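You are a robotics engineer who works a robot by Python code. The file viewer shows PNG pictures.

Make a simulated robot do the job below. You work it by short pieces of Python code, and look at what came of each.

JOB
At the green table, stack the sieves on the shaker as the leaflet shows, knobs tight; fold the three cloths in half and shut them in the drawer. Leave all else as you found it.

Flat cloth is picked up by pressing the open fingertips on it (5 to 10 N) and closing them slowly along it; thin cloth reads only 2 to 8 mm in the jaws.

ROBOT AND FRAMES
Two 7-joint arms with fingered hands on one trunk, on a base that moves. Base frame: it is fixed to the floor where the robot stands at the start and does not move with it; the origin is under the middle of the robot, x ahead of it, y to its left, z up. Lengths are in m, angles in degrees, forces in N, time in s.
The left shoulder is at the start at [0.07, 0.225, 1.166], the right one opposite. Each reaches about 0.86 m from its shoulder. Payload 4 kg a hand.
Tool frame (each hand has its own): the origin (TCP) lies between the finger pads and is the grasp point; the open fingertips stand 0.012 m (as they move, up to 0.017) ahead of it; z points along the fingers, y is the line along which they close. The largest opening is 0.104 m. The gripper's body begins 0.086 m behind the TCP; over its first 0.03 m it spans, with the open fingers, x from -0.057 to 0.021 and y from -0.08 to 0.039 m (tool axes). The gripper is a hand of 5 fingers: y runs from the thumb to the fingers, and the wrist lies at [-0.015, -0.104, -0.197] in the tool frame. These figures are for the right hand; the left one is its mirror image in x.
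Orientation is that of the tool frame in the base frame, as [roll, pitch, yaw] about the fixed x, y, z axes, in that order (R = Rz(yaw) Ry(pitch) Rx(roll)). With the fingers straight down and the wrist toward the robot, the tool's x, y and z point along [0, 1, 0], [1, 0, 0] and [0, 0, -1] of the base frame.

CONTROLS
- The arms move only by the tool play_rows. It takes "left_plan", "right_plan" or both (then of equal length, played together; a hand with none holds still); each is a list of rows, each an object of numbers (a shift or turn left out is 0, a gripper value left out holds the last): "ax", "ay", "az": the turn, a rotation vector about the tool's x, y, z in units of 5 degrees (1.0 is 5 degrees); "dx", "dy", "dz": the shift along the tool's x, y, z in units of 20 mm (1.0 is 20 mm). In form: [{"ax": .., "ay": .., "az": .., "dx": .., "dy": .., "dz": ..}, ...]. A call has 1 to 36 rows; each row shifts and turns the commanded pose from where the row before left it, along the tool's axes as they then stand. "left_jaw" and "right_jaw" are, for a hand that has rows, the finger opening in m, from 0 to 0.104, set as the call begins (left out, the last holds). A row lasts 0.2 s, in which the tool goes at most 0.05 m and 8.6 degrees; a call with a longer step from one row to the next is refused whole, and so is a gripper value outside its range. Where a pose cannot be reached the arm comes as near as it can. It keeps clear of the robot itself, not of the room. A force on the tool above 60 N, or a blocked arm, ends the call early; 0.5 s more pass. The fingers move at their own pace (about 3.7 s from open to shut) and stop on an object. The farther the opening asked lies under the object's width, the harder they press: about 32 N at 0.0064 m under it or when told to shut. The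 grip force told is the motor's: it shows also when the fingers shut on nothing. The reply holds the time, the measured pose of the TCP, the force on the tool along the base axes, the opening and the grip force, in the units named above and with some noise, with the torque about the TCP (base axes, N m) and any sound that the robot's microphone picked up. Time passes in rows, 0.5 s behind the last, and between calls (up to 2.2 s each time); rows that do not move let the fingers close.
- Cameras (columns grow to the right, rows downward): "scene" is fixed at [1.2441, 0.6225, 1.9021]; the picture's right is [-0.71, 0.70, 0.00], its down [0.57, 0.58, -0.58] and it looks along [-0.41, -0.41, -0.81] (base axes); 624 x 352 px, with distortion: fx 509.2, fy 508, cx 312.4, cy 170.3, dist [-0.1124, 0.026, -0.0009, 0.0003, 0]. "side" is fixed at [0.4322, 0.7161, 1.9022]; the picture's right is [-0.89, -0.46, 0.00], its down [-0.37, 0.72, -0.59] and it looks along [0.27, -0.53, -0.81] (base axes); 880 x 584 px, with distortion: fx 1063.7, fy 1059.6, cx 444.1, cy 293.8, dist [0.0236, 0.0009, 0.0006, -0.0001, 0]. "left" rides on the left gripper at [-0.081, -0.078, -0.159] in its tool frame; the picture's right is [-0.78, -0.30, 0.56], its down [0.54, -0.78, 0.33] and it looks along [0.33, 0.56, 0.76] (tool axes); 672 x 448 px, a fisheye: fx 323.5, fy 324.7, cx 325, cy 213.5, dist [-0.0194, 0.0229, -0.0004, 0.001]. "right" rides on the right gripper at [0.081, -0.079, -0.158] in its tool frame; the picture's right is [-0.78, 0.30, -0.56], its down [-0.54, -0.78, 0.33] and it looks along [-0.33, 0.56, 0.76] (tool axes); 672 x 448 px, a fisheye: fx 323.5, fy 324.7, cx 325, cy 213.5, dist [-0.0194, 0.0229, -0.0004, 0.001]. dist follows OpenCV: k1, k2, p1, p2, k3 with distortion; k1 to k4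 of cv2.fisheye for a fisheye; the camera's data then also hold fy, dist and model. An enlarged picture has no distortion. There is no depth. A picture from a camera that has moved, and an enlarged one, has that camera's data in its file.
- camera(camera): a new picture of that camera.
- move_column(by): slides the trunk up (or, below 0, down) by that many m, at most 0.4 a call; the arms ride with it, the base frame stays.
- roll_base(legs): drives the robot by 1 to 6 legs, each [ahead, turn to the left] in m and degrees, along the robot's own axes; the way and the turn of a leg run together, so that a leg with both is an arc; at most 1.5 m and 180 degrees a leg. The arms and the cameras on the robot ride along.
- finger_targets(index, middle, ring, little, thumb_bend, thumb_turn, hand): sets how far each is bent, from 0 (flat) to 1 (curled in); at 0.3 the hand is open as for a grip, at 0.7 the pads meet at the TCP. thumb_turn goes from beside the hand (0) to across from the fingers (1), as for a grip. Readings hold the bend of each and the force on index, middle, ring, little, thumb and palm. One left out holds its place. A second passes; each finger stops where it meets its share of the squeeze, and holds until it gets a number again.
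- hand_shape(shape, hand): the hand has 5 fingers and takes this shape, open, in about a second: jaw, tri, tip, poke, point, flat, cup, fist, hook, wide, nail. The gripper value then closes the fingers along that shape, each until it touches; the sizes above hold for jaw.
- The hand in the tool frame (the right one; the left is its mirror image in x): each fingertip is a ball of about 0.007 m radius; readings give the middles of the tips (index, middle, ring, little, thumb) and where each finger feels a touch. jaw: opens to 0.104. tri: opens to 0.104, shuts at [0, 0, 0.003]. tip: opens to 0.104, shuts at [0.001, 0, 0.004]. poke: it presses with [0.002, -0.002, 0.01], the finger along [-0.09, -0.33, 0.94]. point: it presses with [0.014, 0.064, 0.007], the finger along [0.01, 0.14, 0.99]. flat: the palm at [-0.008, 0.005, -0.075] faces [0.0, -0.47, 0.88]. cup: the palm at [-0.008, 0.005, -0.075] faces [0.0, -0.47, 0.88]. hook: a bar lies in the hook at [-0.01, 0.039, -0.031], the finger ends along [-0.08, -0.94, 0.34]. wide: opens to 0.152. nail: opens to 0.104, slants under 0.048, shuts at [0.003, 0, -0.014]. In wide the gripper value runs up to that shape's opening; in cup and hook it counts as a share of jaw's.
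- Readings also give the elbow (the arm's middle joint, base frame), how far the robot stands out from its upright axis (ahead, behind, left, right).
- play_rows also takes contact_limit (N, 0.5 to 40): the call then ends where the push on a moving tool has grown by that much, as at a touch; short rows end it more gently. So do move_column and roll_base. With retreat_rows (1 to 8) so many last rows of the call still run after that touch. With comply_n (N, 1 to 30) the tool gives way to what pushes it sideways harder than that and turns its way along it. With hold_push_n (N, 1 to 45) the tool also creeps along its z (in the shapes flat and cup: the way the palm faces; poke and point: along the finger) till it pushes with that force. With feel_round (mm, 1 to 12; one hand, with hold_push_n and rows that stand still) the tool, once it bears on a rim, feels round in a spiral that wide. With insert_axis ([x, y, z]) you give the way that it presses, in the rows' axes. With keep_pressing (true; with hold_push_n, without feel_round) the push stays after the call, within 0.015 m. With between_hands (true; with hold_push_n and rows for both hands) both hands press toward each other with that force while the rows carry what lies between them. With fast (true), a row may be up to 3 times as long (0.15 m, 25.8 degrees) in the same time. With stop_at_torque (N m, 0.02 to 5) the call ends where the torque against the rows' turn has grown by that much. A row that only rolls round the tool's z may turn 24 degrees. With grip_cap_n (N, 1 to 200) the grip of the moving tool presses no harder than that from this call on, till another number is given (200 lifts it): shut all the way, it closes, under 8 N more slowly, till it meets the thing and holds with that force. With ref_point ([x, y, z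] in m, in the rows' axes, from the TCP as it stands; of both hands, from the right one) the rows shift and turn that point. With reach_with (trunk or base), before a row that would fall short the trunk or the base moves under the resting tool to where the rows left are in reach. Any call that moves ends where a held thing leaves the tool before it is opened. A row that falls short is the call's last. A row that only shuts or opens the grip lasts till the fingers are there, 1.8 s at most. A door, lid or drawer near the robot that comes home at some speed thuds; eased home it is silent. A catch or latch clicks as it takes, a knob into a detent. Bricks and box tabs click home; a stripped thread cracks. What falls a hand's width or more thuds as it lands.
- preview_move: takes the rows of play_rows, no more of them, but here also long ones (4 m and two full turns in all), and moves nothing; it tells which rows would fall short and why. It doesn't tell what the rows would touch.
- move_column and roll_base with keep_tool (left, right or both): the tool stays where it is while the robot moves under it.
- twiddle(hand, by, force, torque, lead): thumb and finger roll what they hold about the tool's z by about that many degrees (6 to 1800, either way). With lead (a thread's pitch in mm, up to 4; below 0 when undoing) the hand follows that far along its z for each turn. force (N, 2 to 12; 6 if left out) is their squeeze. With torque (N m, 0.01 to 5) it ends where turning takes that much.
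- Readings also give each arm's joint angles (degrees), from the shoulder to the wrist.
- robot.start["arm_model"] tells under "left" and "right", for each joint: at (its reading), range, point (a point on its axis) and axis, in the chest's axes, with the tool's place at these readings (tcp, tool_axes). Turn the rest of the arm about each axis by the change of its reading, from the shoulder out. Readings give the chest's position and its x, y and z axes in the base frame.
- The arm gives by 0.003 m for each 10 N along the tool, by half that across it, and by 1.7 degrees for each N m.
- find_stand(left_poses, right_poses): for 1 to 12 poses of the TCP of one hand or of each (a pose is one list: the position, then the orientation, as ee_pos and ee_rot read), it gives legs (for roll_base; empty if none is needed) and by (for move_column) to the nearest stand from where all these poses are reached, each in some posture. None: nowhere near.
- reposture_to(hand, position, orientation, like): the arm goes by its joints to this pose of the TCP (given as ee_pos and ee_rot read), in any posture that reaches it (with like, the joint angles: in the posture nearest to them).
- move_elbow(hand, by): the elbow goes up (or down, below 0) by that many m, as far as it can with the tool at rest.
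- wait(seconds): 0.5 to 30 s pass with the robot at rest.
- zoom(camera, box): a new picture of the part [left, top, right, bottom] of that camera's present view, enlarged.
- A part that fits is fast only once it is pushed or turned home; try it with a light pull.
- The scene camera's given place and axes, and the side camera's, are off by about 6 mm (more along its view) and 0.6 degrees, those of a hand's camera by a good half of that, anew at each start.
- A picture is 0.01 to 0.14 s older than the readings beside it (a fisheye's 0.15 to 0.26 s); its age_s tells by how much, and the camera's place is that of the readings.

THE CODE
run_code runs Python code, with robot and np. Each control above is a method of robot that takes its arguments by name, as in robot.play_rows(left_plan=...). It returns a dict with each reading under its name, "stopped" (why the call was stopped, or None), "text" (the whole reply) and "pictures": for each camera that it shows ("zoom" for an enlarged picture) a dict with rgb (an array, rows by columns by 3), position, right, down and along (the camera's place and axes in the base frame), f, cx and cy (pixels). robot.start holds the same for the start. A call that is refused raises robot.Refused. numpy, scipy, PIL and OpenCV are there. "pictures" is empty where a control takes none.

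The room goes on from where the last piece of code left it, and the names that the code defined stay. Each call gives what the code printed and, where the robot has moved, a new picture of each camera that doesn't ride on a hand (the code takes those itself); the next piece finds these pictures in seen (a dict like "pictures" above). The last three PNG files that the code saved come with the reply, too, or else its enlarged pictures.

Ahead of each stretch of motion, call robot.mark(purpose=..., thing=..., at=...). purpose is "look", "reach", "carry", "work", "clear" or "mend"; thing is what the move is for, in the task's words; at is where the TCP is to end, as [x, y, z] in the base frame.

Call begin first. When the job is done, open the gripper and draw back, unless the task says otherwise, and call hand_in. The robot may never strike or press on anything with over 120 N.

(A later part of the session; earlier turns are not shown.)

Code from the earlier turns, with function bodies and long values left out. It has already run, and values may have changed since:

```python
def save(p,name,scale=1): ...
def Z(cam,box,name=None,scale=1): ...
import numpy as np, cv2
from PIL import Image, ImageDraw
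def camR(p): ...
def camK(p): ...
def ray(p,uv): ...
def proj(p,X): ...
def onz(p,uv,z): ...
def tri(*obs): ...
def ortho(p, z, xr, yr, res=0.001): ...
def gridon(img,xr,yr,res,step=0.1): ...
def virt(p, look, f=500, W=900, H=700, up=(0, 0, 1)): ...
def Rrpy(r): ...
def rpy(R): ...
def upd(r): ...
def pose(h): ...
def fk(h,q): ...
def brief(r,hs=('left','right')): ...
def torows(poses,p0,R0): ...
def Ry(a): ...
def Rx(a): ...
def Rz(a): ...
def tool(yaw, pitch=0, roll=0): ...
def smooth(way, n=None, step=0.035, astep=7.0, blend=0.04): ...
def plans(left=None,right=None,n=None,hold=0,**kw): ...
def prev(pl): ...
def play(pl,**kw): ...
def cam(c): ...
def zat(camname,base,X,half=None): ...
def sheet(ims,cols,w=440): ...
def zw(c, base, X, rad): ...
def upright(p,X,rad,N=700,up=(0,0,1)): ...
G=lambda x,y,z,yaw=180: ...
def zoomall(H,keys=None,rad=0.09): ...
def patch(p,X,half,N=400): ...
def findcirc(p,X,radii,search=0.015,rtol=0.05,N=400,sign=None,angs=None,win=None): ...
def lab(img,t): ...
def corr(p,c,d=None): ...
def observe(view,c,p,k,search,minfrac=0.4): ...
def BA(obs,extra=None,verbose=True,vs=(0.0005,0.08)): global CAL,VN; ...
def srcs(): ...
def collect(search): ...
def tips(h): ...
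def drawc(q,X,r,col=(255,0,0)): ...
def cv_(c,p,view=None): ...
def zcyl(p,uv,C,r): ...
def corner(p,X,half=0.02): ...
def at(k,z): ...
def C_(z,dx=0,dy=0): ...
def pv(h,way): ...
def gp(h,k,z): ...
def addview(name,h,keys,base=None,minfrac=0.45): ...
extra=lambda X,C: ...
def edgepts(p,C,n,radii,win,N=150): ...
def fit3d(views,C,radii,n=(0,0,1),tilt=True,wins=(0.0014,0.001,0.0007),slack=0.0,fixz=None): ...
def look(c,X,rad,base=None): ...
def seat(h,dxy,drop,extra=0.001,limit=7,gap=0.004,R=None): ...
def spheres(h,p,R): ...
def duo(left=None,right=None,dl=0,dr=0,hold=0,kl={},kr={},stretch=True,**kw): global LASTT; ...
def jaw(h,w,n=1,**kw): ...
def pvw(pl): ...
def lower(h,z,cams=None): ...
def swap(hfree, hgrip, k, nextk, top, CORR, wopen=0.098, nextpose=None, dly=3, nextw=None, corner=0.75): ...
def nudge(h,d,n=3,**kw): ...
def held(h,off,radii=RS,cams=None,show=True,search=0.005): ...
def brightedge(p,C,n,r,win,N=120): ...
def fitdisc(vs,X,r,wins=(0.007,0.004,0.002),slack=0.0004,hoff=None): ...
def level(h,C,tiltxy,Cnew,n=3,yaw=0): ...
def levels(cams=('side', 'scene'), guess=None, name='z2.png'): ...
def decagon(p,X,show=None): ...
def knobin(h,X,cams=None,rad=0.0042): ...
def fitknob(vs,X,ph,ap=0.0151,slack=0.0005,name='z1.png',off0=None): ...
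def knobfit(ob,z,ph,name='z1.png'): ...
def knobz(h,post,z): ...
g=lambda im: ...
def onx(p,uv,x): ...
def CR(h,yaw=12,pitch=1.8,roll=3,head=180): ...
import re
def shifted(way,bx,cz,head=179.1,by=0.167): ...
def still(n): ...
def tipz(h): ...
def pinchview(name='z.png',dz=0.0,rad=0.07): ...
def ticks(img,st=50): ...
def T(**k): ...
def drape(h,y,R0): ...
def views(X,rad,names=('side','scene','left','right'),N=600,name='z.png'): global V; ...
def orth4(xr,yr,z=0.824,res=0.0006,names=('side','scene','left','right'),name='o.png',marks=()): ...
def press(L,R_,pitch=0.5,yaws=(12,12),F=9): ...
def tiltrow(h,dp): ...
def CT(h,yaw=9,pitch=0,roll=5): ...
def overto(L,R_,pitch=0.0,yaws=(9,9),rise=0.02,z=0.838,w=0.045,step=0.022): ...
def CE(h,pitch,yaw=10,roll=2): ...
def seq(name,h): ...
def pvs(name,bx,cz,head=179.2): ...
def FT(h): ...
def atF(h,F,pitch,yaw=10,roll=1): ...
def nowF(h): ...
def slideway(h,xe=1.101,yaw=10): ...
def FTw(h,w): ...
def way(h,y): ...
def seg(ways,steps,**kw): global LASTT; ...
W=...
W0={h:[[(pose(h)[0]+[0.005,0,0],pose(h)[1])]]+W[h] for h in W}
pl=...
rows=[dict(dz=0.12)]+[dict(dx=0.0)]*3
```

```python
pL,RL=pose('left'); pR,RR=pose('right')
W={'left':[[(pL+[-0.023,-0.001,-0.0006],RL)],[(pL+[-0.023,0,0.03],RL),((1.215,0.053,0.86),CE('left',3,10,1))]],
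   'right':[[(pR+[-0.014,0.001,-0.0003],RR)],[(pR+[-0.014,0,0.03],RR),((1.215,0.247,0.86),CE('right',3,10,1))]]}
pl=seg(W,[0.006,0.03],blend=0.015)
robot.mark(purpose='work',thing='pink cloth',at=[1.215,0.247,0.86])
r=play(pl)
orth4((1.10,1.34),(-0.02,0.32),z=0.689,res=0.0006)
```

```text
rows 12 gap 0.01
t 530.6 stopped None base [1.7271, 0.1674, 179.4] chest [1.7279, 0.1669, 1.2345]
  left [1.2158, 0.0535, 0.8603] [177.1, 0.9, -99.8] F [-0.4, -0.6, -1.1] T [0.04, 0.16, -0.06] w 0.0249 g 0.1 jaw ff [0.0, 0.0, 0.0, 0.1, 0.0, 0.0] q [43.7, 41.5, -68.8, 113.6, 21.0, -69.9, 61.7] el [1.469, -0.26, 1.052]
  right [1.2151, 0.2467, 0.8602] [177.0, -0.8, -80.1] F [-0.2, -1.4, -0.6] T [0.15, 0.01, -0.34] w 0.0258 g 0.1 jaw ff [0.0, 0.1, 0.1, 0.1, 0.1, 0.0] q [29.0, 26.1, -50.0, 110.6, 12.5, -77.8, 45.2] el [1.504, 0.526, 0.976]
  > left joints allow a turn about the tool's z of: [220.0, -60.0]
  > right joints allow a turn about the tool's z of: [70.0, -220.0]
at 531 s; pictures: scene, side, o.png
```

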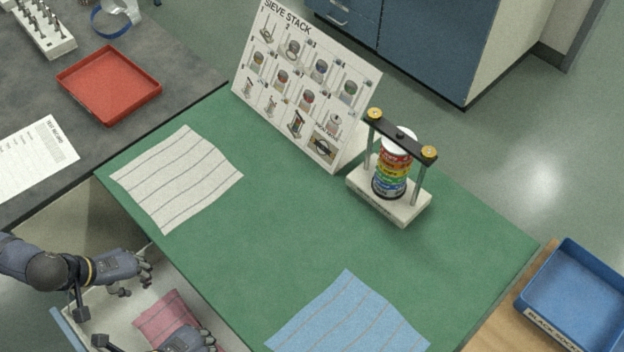

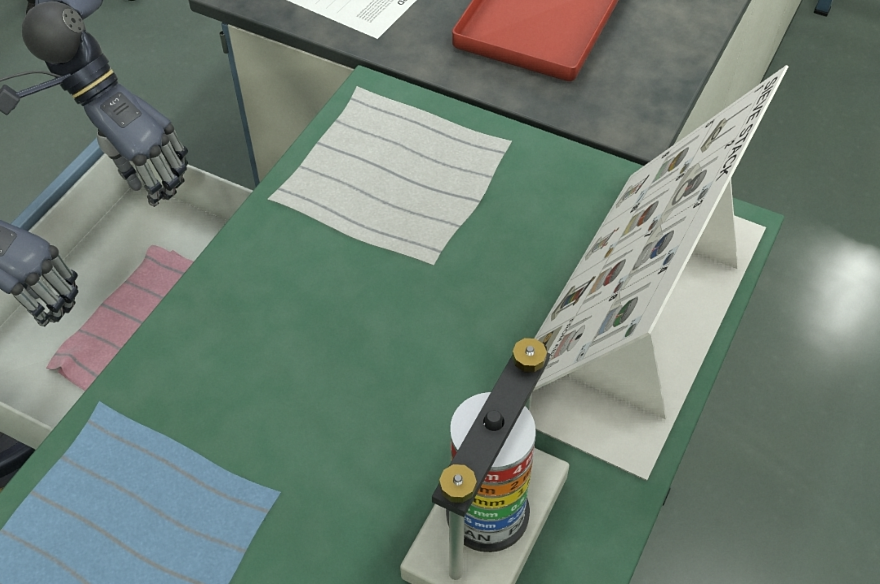

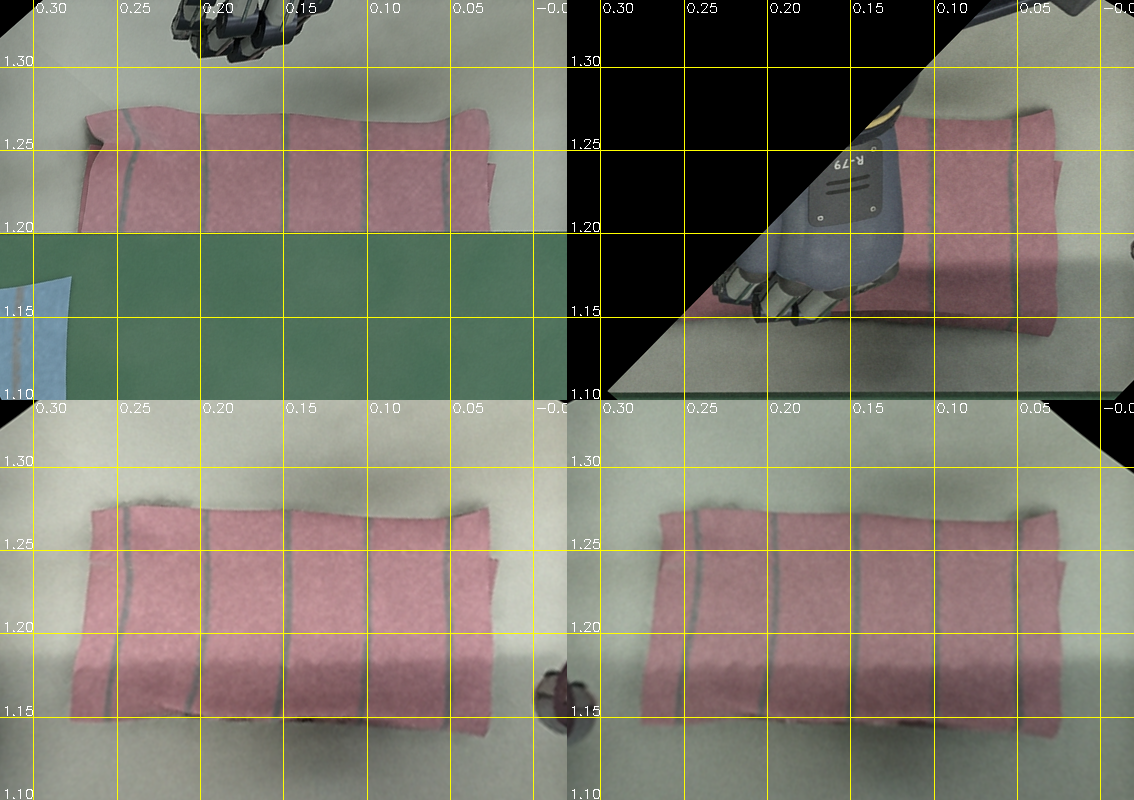

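```python
robot.mark(purpose='mend',thing='pink cloth',at=[1.282,0.044,0.696])
pl=duo(left=[atF('left',(1.263,0.045,0.735),-3),atF('left',(1.263,0.045,0.6935),-3)],step=0.024,blend=0.02)
r=play(pl)
r=play({'left_plan':[dict(dz=0.15)]+[dict(dx=0.0)]*4},hold_push_n=5)
print(tipz('left'))
pL,RL=pose('left')
pl=duo(left=[(pL+[-0.017,-0.002,-0.0003],RL)],step=0.005)
r=play(pl)
print(tipz('left'))
X=np.array([1.24,0.05,0.69]); Image.fromarray(g(upright(look('right',X,0.09,base=cam('right')),X,0.09,700)['rgb'])).save('z.png')
```

```text
rows 9 least gap between hands 0.013
t 533.0 stopped None base [1.7271, 0.1674, 179.4] chest [1.7281, 0.1668, 1.2346]
  left [1.2817, 0.0437, 0.6983] [-177.3, 1.1, -100.4] F [1.0, -2.6, -0.4] T [0.24, 0.3, -0.04] w 0.0249 g 0.0 jaw ff [0.0, 0.0, 0.0, 0.0, 0.0, 0.0] q [28.7, 38.6, -74.4, 99.7, 7.4, -55.0, 66.7] el [1.519, -0.247, 1.001]
  > left joints allow a turn about the tool's z of: [50.0, -110.0]
t 534.3 stopped None base [1.7271, 0.1674, 179.4] chest [1.7286, 0.167, 1.2346]
  left [1.2811, 0.0443, 0.6938] [-177.7, 1.2, -100.4] F [0.0, -3.3, 6.0] T [0.25, 0.22, -0.06] w 0.0244 g 0.1 jaw ff [0.1, 0.0, 0.0, 0.0, 0.0, 0.0] q [28.3, 38.2, -74.3, 98.7, 6.6, -54.1, 67.0] el [1.52, -0.245, 0.998]
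  > left_mean force: [-0.18, -2.76, 5.52]
  > right_mean force: [0.0, -1.18, -0.73]
  > left joints allow a turn about the tool's z of: [50.0, -120.0]
[[1.264  0.0538 0.6897]
 [1.2607 0.0374 0.6896]
 [1.2562 0.0202 0.692 ]
 [1.2517 0.0064 0.7049]
 [1.3021 0.0401 0.6918]]
rows 5 least gap between hands 0.124
t 535.7 stopped None base [1.7271, 0.1674, 179.4] chest [1.7287, 0.167, 1.2346]
  left [1.2645, 0.0422, 0.6937] [-177.6, 1.2, -100.4] F [1.4, -1.6, 5.7] T [0.11, 0.18, -0.03] w 0.0252 g 0.0 jaw ff [0.0, 0.1, 0.0, 0.0, 0.0, 0.0] q [29.9, 37.4, -73.9, 96.1, 8.8, -52.8, 65.1] el [1.512, -0.241, 1.0001]
  > left joints allow a turn about the tool's z of: [40.0, -170.0]
[[1.2474 0.0517 0.6896]
 [1.2441 0.0353 0.6895]
 [1.2396 0.0181 0.6919]
 [1.2351 0.0044 0.7048]
 [1.2855 0.038  0.6918]]
at 536 s; pictures: scene, side, z.png
```

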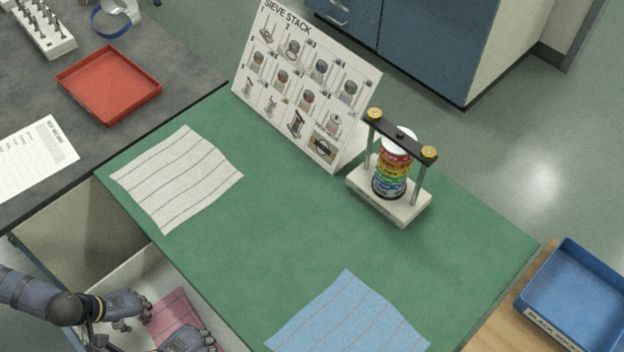

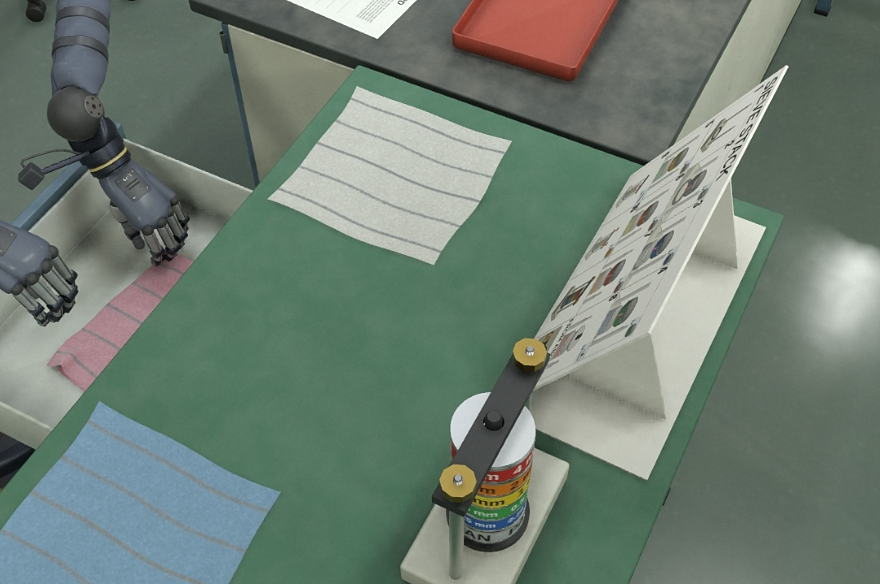

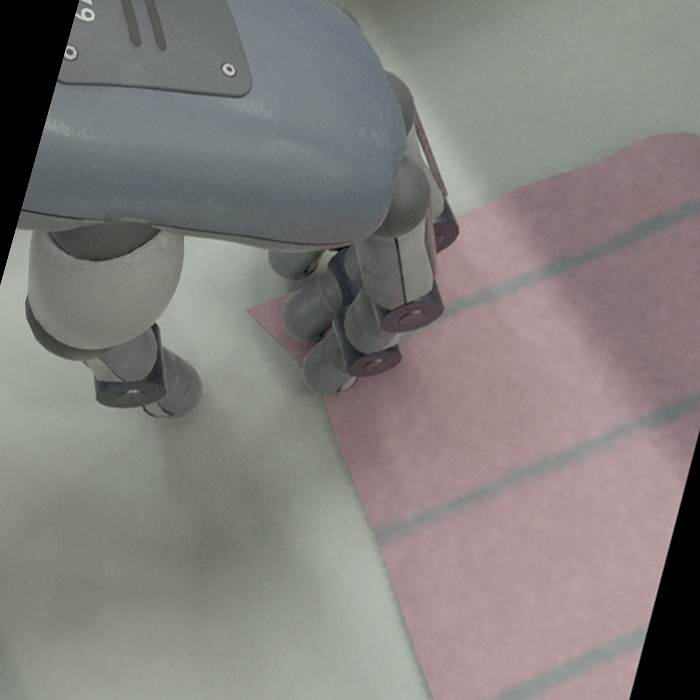

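```python
pL,RL=pose('left')
robot.mark(purpose='clear',thing='pink cloth',at=[1.215,0.053,0.86])
pl=duo(left=[(pL+[0,0,0.04],RL),((1.215,0.050,0.862),CE('left',3,10,1))],step=0.028,blend=0.02)
r=play(pl)
orth4((1.10,1.34),(-0.02,0.32),z=0.686,res=0.0006)
ims=[]
for c,X in(('left',(1.245,0.03,0.686)),('right',(1.26,0.262,0.686)),('scene',(1.245,0.03,0.686))):
    X=np.array(X); p=look(c,X,0.06,base=cam(c)); ims.append(g(upright(p,X,0.06,500)['rgb']))
Image.fromarray(np.hstack(ims)).save('z.png')
```

```text
rows 8 least gap between hands 0.016
t 537.8 stopped None base [1.7271, 0.1674, 179.4] chest [1.7282, 0.1667, 1.2356]
  left [1.2147, 0.0494, 0.8594] [177.5, 1.0, -99.9] F [0.6, 0.2, 0.4] T [-0.2, 0.1, -0.01] w 0.0262 g 0.0 jaw ff [0.0, 0.1, 0.1, 0.0, 0.1, 0.0] q [43.0, 41.8, -67.7, 113.1, 21.7, -69.4, 60.4] el [1.471, -0.261, 1.052]
  > left joints allow a turn about the tool's z of: [220.0, -60.0]
at 538 s; pictures: scene, side, o.png, z.png
```

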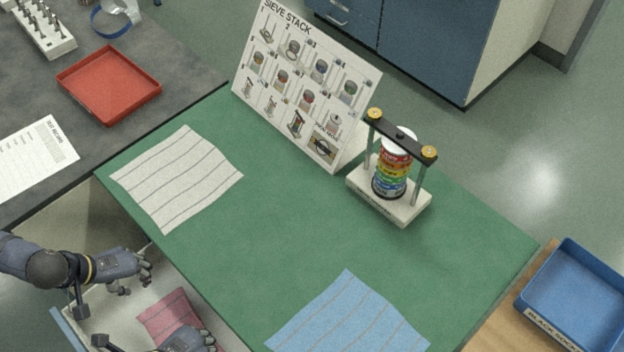

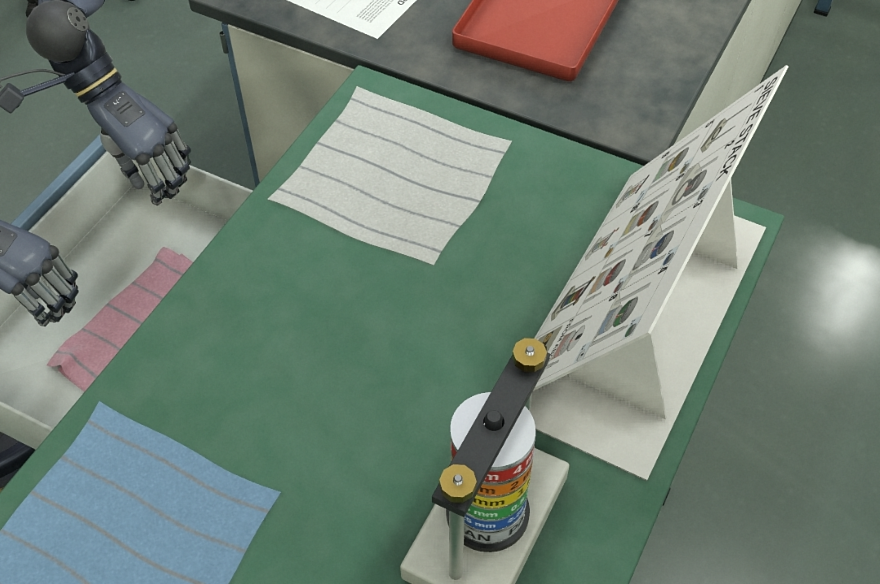

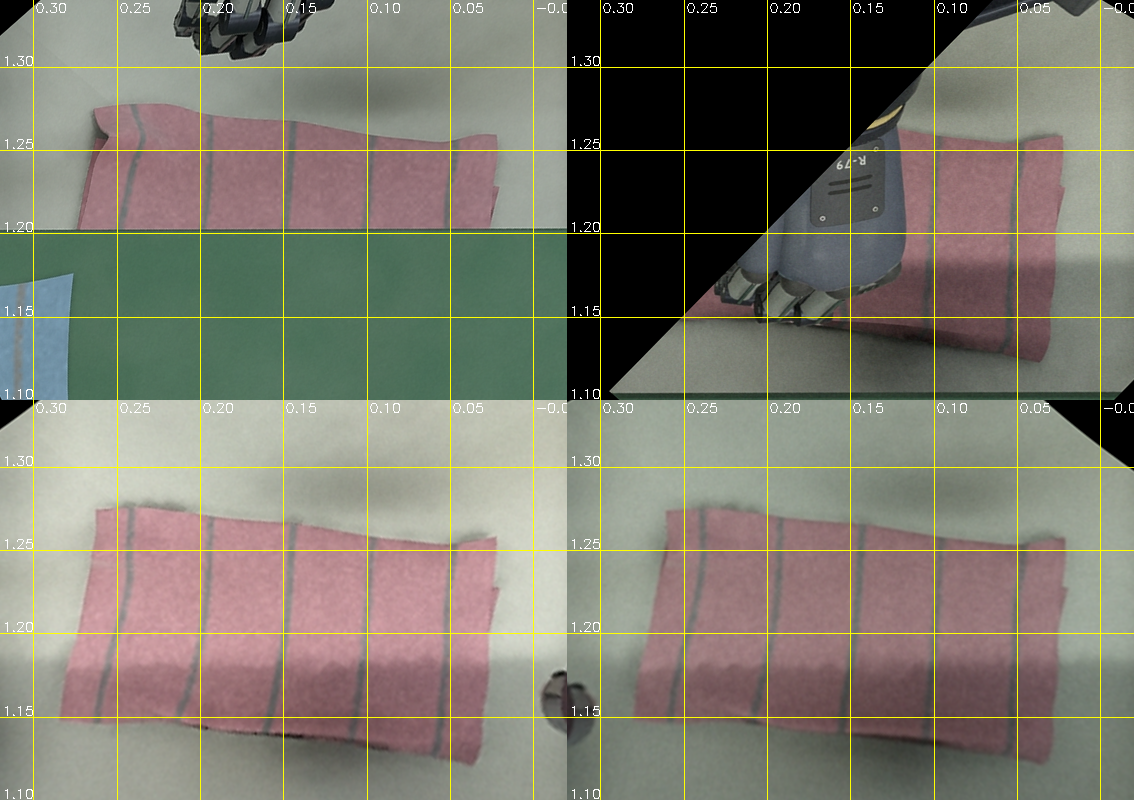

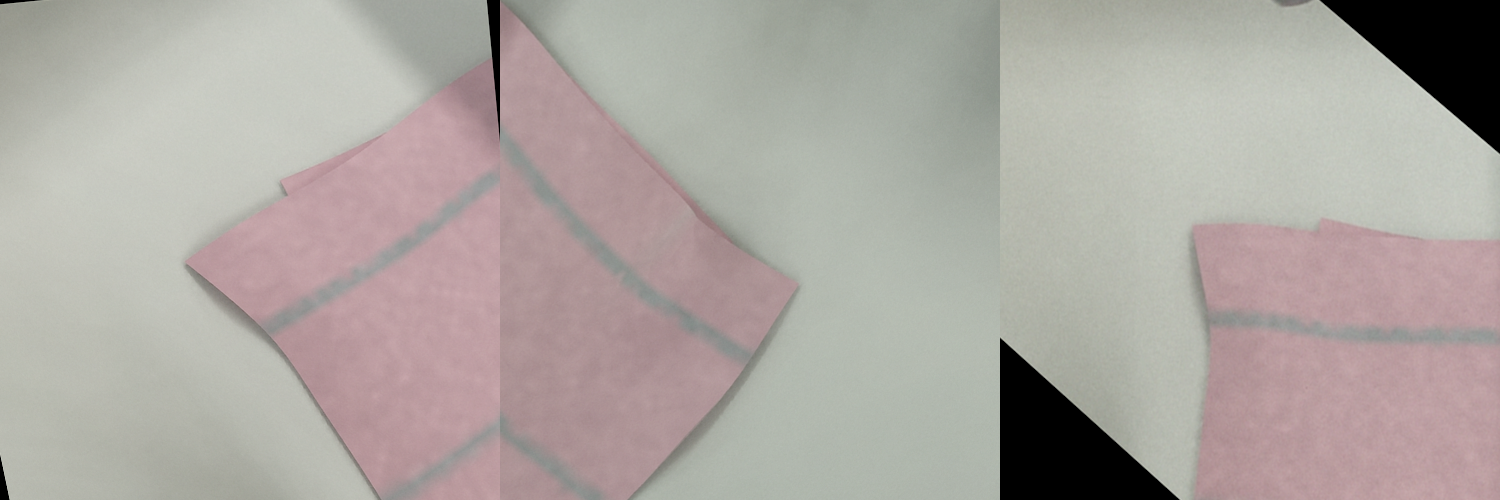

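```python
a=cam('left'); b=cam('right'); Image.fromarray(g(np.hstack([cv2.resize(a['rgb'],None,fx=1.15,fy=1.15),cv2.resize(b['rgb'],None,fx=1.15,fy=1.15)]))).save('h.png')
s1=corr(cam('side'),'side'); s2=corr(cam('scene'),'scene')
xr=(0.9,1.55); yr=(-0.7,-0.1)
Image.fromarray(np.hstack([gridon(ortho(p,0.90,xr,yr,0.001),xr,yr,0.001,0.1) for p in(s1,s2)])).save('o.png')
```

```text
at 538 s; pictures: h.png, o.png
```

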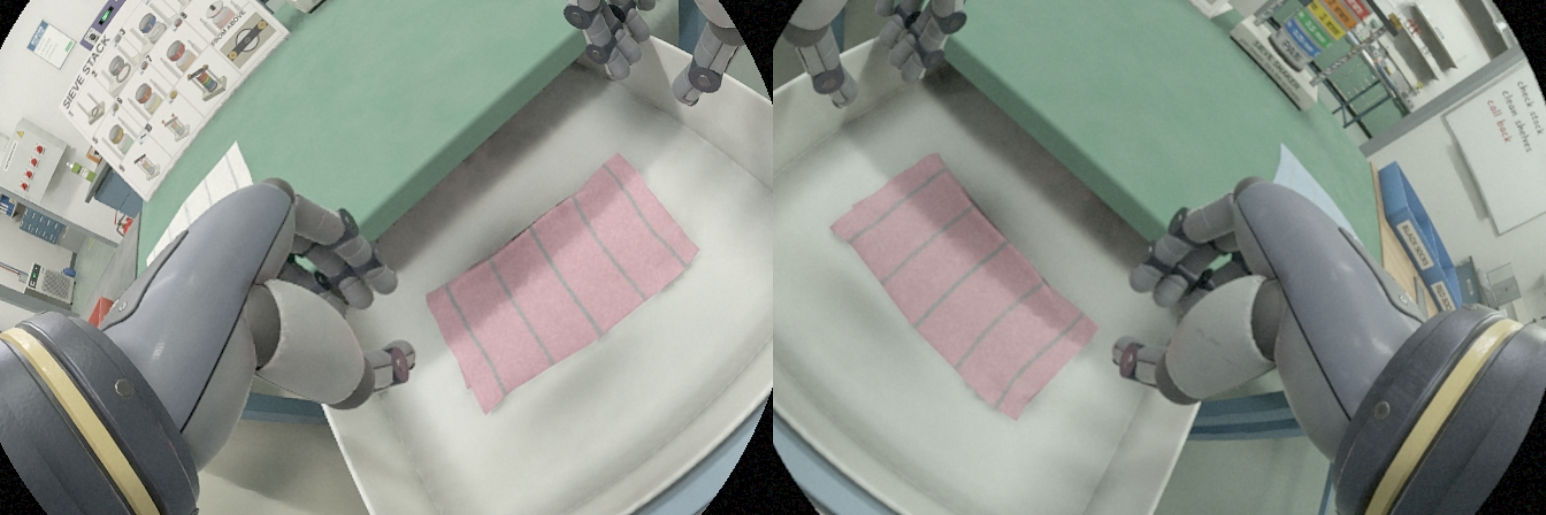

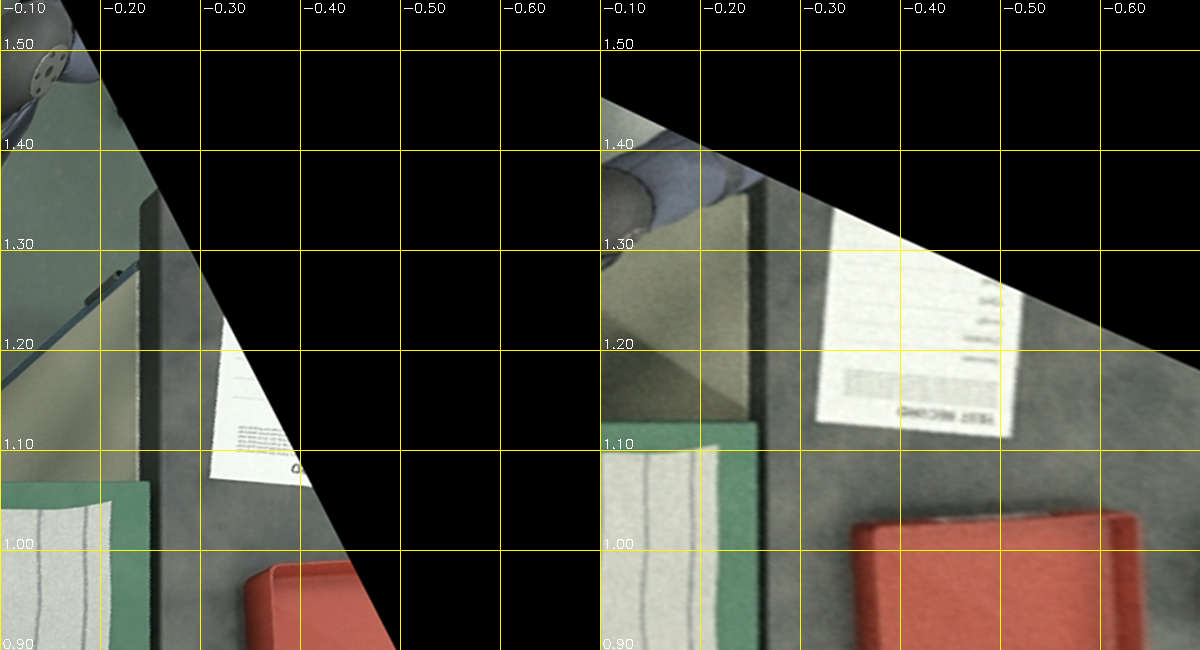

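```python
def frompx(p,col,row,z=0.90): return proj(p,np.array([xr[1]-row*0.001,yr[1]-col*0.001,z]))
print('paper corner',tri((s1,frompx(s1,210,478)),(s2,frompx(s2,216,421))))
print('tray rim',tri((s1,frompx(s1,272,566)),(s2,frompx(s2,268,522))))
xr=(0.9,1.55); yr=(-0.8,-0.1)
Image.fromarray(np.hstack([gridon(ortho(p,0.823,xr,yr,0.001),xr,yr,0.001,0.1) for p in(s1,s2)])).save('o.png')
xr=(0.4,1.6); yr=(0.4,1.2); pr=corr(cam('right'),'right')
Image.fromarray(np.hstack([gridon(g(ortho(p,0.822,xr,yr,0.0015)),xr,yr,0.0015,0.1) for p in(s2,s1,pr)])).save('o2.png')
```

```text
paper corner (array([ 1.1201, -0.3868,  0.8244]), [0.00018655218498299226, 0.00018655218498280022])
tray rim (array([ 1.0146, -0.4294,  0.8424]), [0.0033291536895597228, 0.0033291536895597635])
at 538 s; pictures: o.png, o2.png
```

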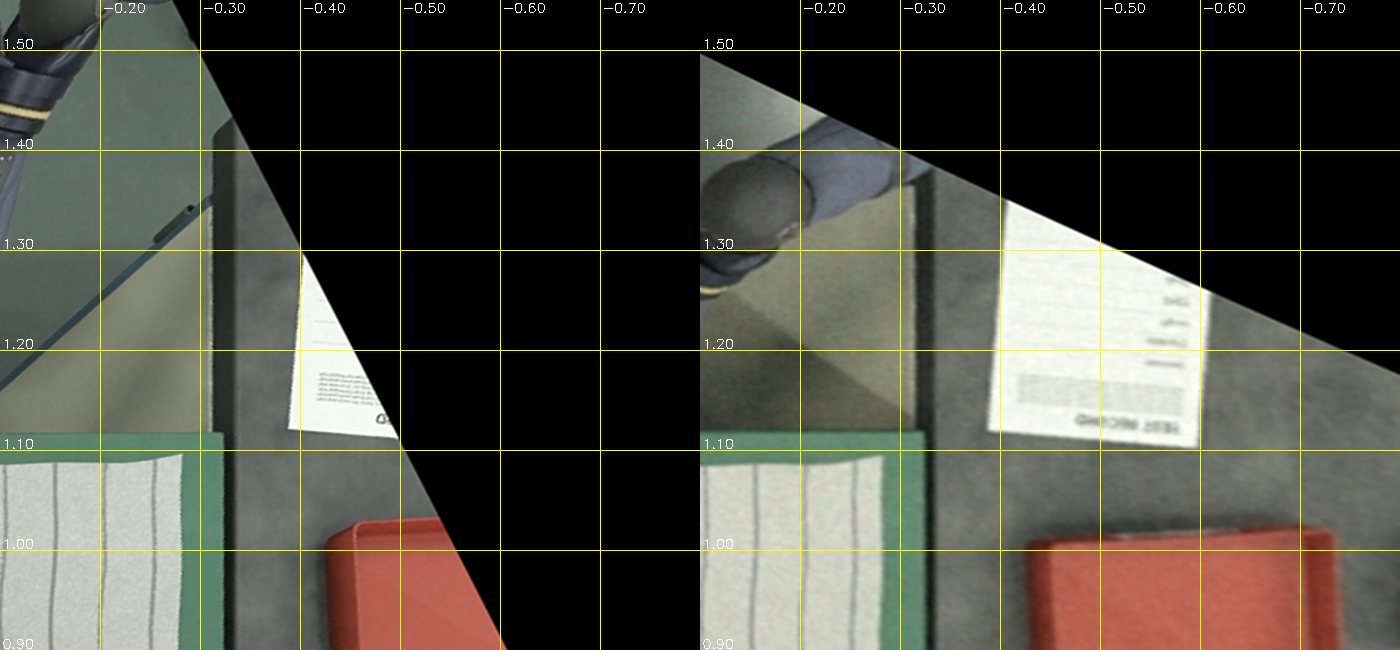

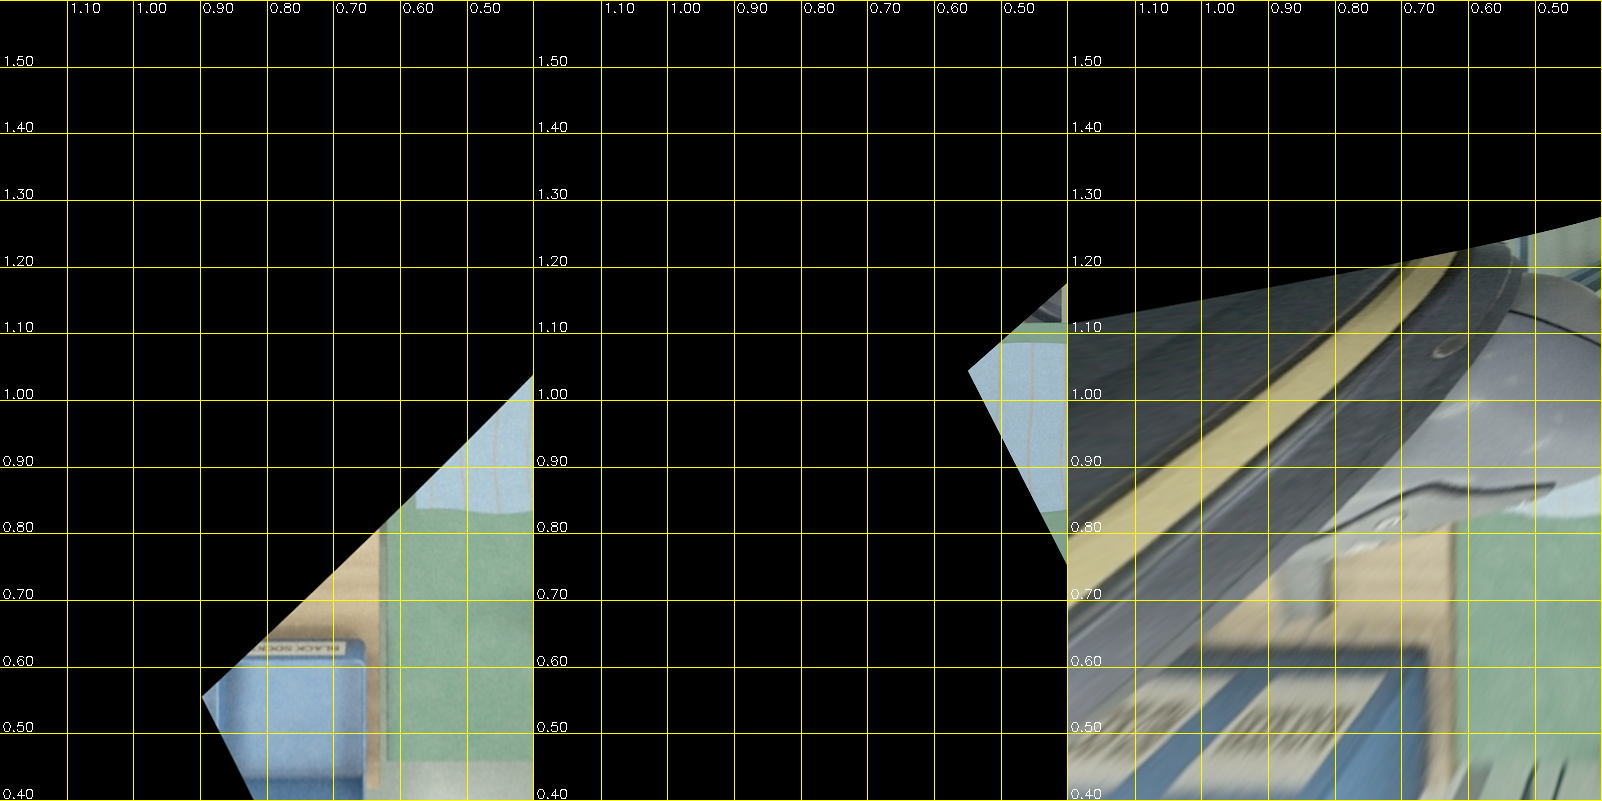

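```python
YC={'white':(-0.254,-0.059),'blue':(0.353,0.549)}
YAW={'white':(6,14),'blue':(14,6)}
def seq(name,h):
    i=0 if h=='left' else 1; y=YC[name][i]; dy=0.148+(-0.0975,0.0975)[i]; w=YAW[name][i]
    return [atF(h,(1.045,y,0.86),-3,w),atF(h,(1.045,y,0.829),-3,w),atF(h,(1.086,y,0.829),0,w),atF(h,(1.096,y,0.829),20,w),atF(h,(1.101,y,0.829),42,w),((1.14,y,0.88),CE(h,38,w,1)),((1.165,y,1.06),CE(h,25,w,1)),((1.21,dy,1.06),CE(h,20,10,1)),((1.268,dy,0.94),CE(h,12,10,1)),((1.153,dy,0.82),CE(h,28,10,1)),((1.24,dy,0.712),CE(h,12,10,1))]
def pvs(name,bx,cz,head=179.2):
    pl={h+'_plan':torows(shifted(seq(name,h),bx,cz,head,by=0.167),*pose(h)) for h in('left','right')}
    r=robot.preview_move(**pl); print(name,bx,cz,head,[re.sub(r'; the last.*|; with reach.*|\(1 is at the shoulder\)| hand would fall short|; another.*','',l) for l in r['text'].split('\n') if 'fingertips' not in l])
for hd in(188,192,196): pvs('white',1.727,1.235,hd)
for hd in(172,168,164): pvs('blue',1.727,1.235,hd)
```

```text
white 1.727 1.235 188 ["right: row 1, 2 (row 1: the arm would meet the robot's body; short by 0.009 m and 0.0 degrees"]
white 1.727 1.235 192 ['every row is in reach']
white 1.727 1.235 196 ['every row is in reach']
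blue 1.727 1.235 172 ['every row is in reach']
blue 1.727 1.235 168 ['every row is in reach']
blue 1.727 1.235 164 ['left: row 8, 9 (row 8: joint 4 at its end ; short by 0.012 m and 0.0 degrees']
at 538 s; pictures: scene, side
```

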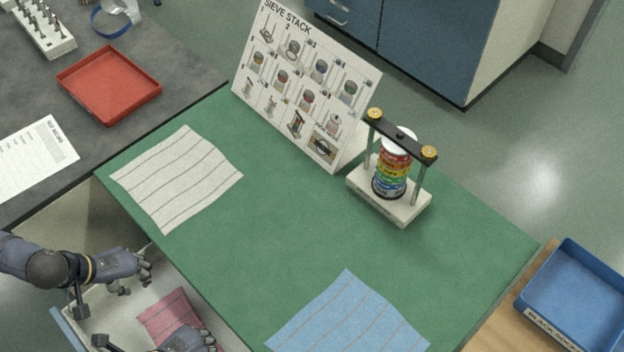

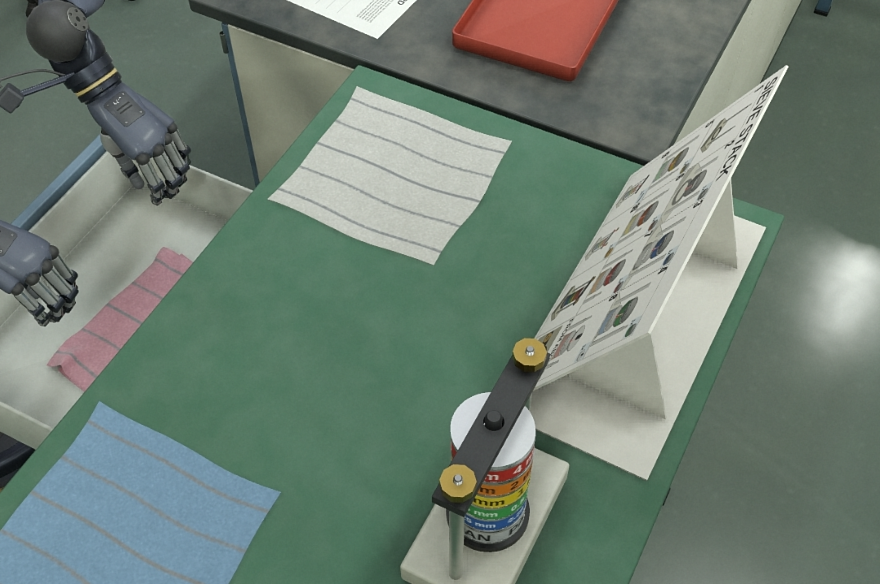

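```python
orth4((1.0,1.14),(-0.33,0.01),res=0.0005,names=('side','scene'))
robot.mark(purpose='reach',thing='white cloth',at=[1.21,0.12,0.86])
r=upd(robot.roll_base(legs=[[0,14]])); brief(r)
```

```text
t 539.2 stopped None base [1.7261, 0.1636, -166.9] chest [1.7279, 0.1672, 1.2356]
  left [1.2571, -0.0683, 0.8589] [177.5, 1.0, -86.2] F [-0.2, 0.3, -0.6] T [-0.15, 0.03, -0.01] w 0.0262 g 0.0 jaw ff [0.1, 0.1, 0.1, 0.0, 0.0, 0.1] q [42.9, 41.6, -67.7, 113.1, 21.6, -69.5, 60.4] el [1.58, -0.309, 1.051]
  right [1.2107, 0.1226, 0.8594] [177.0, -0.9, -66.4] F [0.8, -1.6, 0.0] T [0.17, -0.05, -0.15] w 0.0258 g 0.0 jaw ff [0.0, 0.0, 0.1, 0.1, 0.1, 0.0] q [28.9, 26.1, -50.1, 110.4, 12.5, -77.6, 45.1] el [1.426, 0.463, 0.976]
at 539 s; pictures: scene, side, o.png
```

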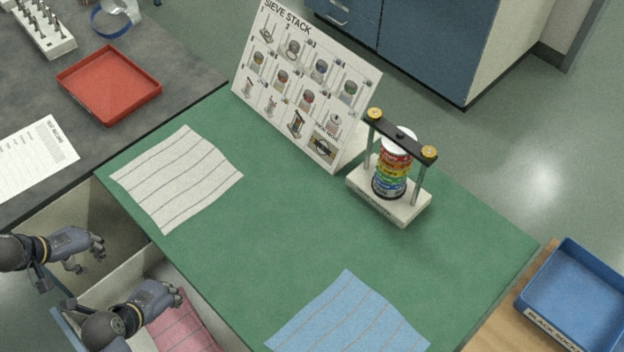

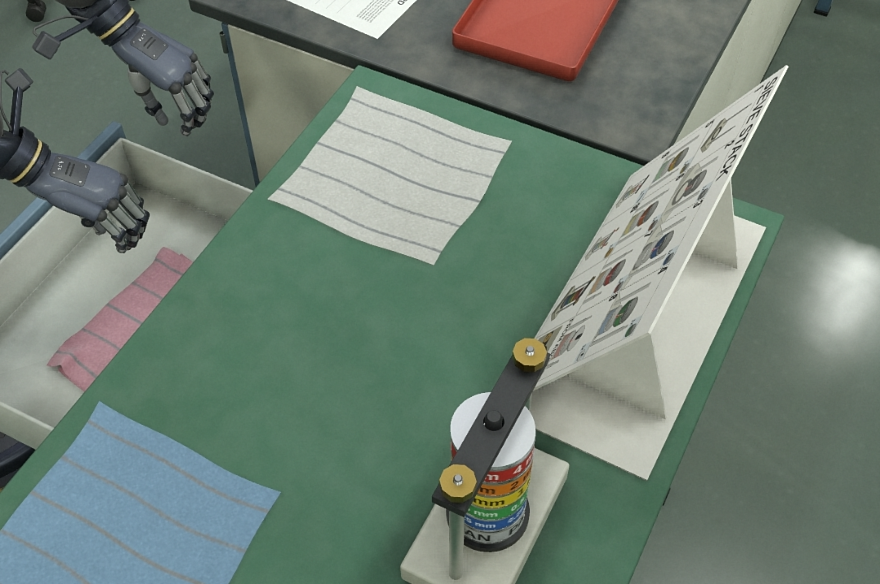

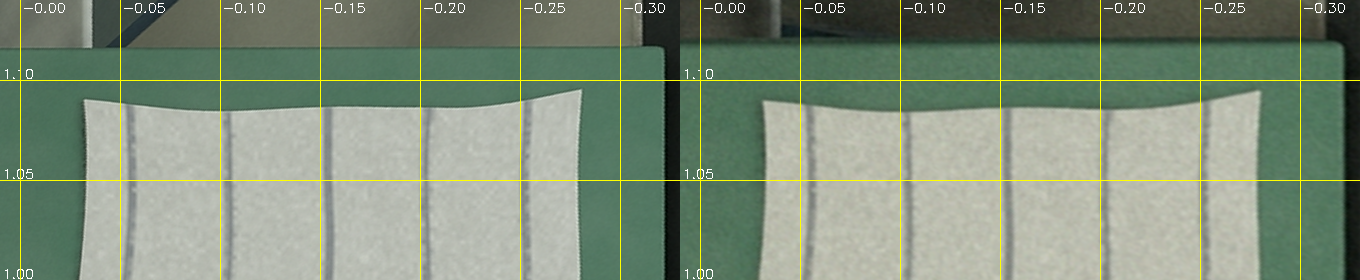

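```python
def approach(FL,FR,yw,via=None):
    W={}
    for h,F,w in(('left',FL,yw[0]),('right',FR,yw[1])):
        W[h]=[atF(h,(F[0]+0.03,F[1],0.872),-3,w),atF(h,(F[0],F[1],0.858),-3,w),atF(h,(F[0],F[1],0.8335),-3,w)]
    pl=duo(left=W['left'],right=W['right'],step=0.03,blend=0.03)
    return pl
yw=(8,12)
pl=approach((1.0435,-0.2545),(1.042,-0.057),yw)
assert pvw(pl)
robot.mark(purpose='reach',thing='white cloth',at=list(LASTT['right'][-1][0].round(3)))
r=play(pl)
rows=[dict(dz=0.2)]+[dict(dx=0.0)]*3
r=play({'left_plan':rows,'right_plan':rows},hold_push_n=6)
print(tipz('left'),tipz('right'),sep='\n')
```

```text
rows 12 least gap between hands 0.01
['every row is in reach']
t 542.1 stopped None base [1.7261, 0.1636, -166.9] chest [1.7283, 0.1665, 1.2357]
  left [1.0637, -0.2552, 0.8387] [-176.9, 1.0, -97.9] F [-0.8, -1.4, -0.3] T [0.1, -0.02, 0.0] w 0.0262 g 0.2 jaw ff [0.0, 0.1, 0.0, 0.1, 0.0, 0.1] q [65.1, 20.6, -62.0, 29.4, 75.3, -46.5, -21.0] el [1.451, -0.231, 1.112]
  right [1.0621, -0.056, 0.839] [-176.9, -0.8, -77.7] F [-0.4, -1.1, 1.0] T [0.09, -0.29, 0.14] w 0.0258 g 0.0 jaw ff [0.0, 0.0, 0.1, 0.1, 0.0, 0.0] q [64.2, -14.3, -65.2, 26.3, 26.9, -54.9, 49.1] el [1.351, 0.209, 1.106]
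  > left joints allow a turn about the tool's z of: [0.0, -70.0]
  > right joints allow a turn about the tool's z of: [0.0, -40.0]
t 543.3 stopped None base [1.7261, 0.1636, -166.9] chest [1.729, 0.1674, 1.2358]
  left [1.0629, -0.2549, 0.8335] [-177.4, 0.9, -97.9] F [-1.2, -1.4, 6.3] T [-0.08, -0.02, 0.02] w 0.0244 g 0.1 jaw ff [0.1, 0.0, 0.0, 0.1, 0.0, 0.1] q [64.7, 19.8, -61.3, 27.7, 75.7, -45.5, -22.5] el [1.45, -0.226, 1.11]
  right [1.0624, -0.0553, 0.833] [-177.1, -0.9, -77.7] F [-0.6, -0.5, 2.9] T [0.0, -0.15, 0.14] w 0.026 g 0.0 jaw ff [0.0, 0.0, 0.0, 0.0, 0.0, 0.0] q [63.9, -15.0, -65.2, 24.4, 26.6, -53.4, 48.9] el [1.354, 0.205, 1.1049]
  > left_mean force: [-1.65, -1.69, 5.45]
  > right_mean force: [-0.66, -0.58, 1.64]
  > left joints allow a turn about the tool's z of: [0.0, -70.0]
  > right joints allow a turn about the tool's z of: [0.0, -40.0]
[[ 1.0448 -0.2469  0.8286]
 [ 1.0426 -0.2633  0.8277]
 [ 1.0391 -0.28    0.8317]
 [ 1.0351 -0.2939  0.8447]
 [ 1.0841 -0.2582  0.8317]]
[[ 1.0456 -0.0655  0.8279]
 [ 1.0415 -0.0486  0.8286]
 [ 1.0372 -0.0314  0.8313]
 [ 1.0309 -0.0177  0.8436]
 [ 1.0823 -0.0508  0.832 ]]
at 543 s; pictures: scene, side
```

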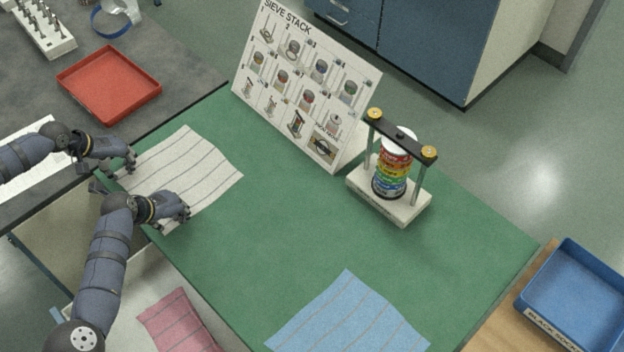

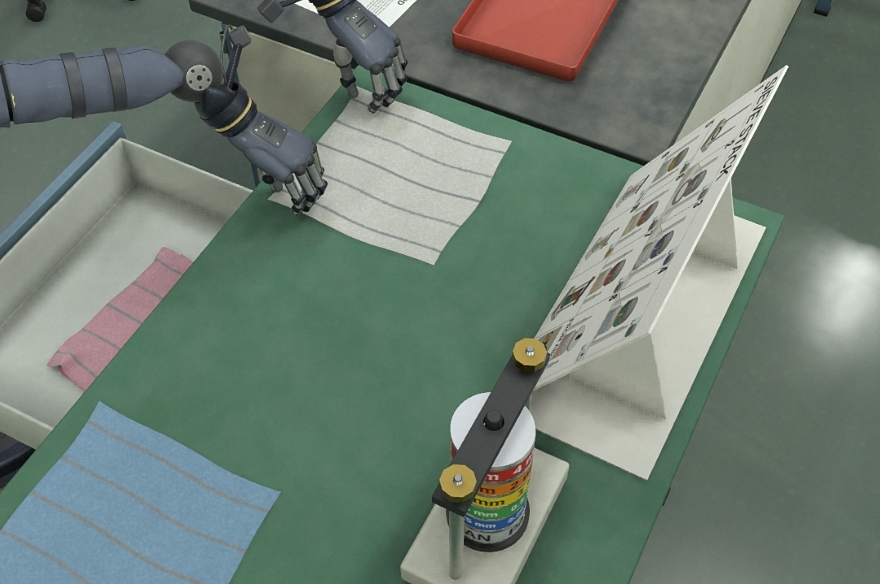

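```python
def leveldrag(yw,xe=1.086,F=6):
    W={}
    for h,w in zip(('left','right'),yw):
        p,R=pose(h); Fp=p+R@FT(h); W[h]=[(p+[xe-Fp[0],0,0],R)]
    pl=duo(left=W['left'],right=W['right'],step=0.009)
    for k in pl: pl[k]=[dict(dz=0.02)]+pl[k]
    return play(pl,hold_push_n=F)
def tiltway(h,w,xe=1.101,pe=43):
    p,R=pose(h); F=p+R@FT(h); F[2]=min(F[2],0.8282); way=[]
    for s,pt,dz in((0.3,7,0),(0.62,19,-0.0002),(0.85,31,-0.0004),(1.0,pe,-0.0006)):
        way.append(atF(h,(F[0]+s*(xe-F[0]),F[1],F[2]+dz),pt,w))
    return way
robot.mark(purpose='work',thing='white cloth',at=[1.117,-0.057,0.817])
r=leveldrag(yw)
print(nowF('left'),nowF('right'))
pl=duo(left=tiltway('left',yw[0]),right=tiltway('right',yw[1]),step=0.008,astep=6,blend=0.0)
assert pvw(pl)
r=play(pl)
print(tipz('left'),tipz('right'),sep='\n')
pinchview(rad=0.05)
orth4((1.03,1.19),(-0.33,0.01),res=0.0005,names=('side','scene'))
```

```text
rows 6 least gap between hands 0.014
t 545.2 stopped None base [1.7261, 0.1636, -166.9] chest [1.7282, 0.1672, 1.2357]
  left [1.104, -0.2546, 0.834] [-177.5, 1.0, -97.9] F [-3.3, 0.0, 3.3] T [-0.07, 0.16, 0.09] w 0.0248 g 0.1 jaw ff [0.0, 0.0, 0.0, 0.0, 0.0, 0.0] q [58.9, 32.0, -63.3, 51.5, 69.6, -46.5, -7.8] el [1.501, -0.281, 1.094]
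  right [1.1035, -0.0556, 0.833] [-177.4, -0.8, -77.7] F [-3.6, -1.2, 4.6] T [-0.07, -0.09, 0.03] w 0.026 g 0.1 jaw ff [0.1, 0.0, 0.0, 0.0, 0.0, 0.1] q [58.2, -7.5, -67.4, 46.5, 21.4, -64.3, 57.7] el [1.35, 0.247, 1.071]
  > left joints allow a turn about the tool's z of: [30.0, -90.0]
  > right joints allow a turn about the tool's z of: [20.0, -60.0]
[ 1.0849 -0.2547  0.8294] [ 1.0848 -0.0577  0.8283]
rows 9 least gap between hands 0.017
['every row is in reach']
t 547.6 stopped None base [1.7261, 0.1636, -166.9] chest [1.7286, 0.1674, 1.2358]
  left [1.1198, -0.2544, 0.818] [137.2, 1.1, -98.2] F [-3.4, 1.0, 3.4] T [-0.29, 0.09, -0.03] w 0.025 g 0.0 jaw ff [0.0, 0.1, 0.0, 0.0, 0.0, 0.1] q [45.7, 44.3, -79.5, 62.8, 69.8, 22.4, 1.5] el [1.583, -0.32, 1.064]
  right [1.1189, -0.0558, 0.8174] [137.1, -1.1, -78.5] F [-1.2, 1.8, 5.0] T [-0.26, -0.05, 0.24] w 0.0258 g 0.1 jaw ff [0.1, 0.0, 0.0, 0.1, 0.0, 0.0] q [47.6, -2.6, -92.2, 57.3, -35.2, -67.3, 110.0] el [1.381, 0.281, 1.013]
  > left joints allow a turn about the tool's z of: [280.0, -360.0]
  > right joints allow a turn about the tool's z of: [20.0, -160.0]
[[ 1.1033 -0.2459  0.8289]
 [ 1.1018 -0.2633  0.8283]
 [ 1.1008 -0.2804  0.8309]
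 [ 1.1067 -0.2957  0.8413]
 [ 1.1334 -0.2564  0.8015]]
[[ 1.1034 -0.0649  0.8277]
 [ 1.0988 -0.0488  0.8278]
 [ 1.0988 -0.0302  0.83  ]
 [ 1.1025 -0.0145  0.8408]
 [ 1.1322 -0.0532  0.8021]]
at 548 s; pictures: scene, side, z.png, o.png
```

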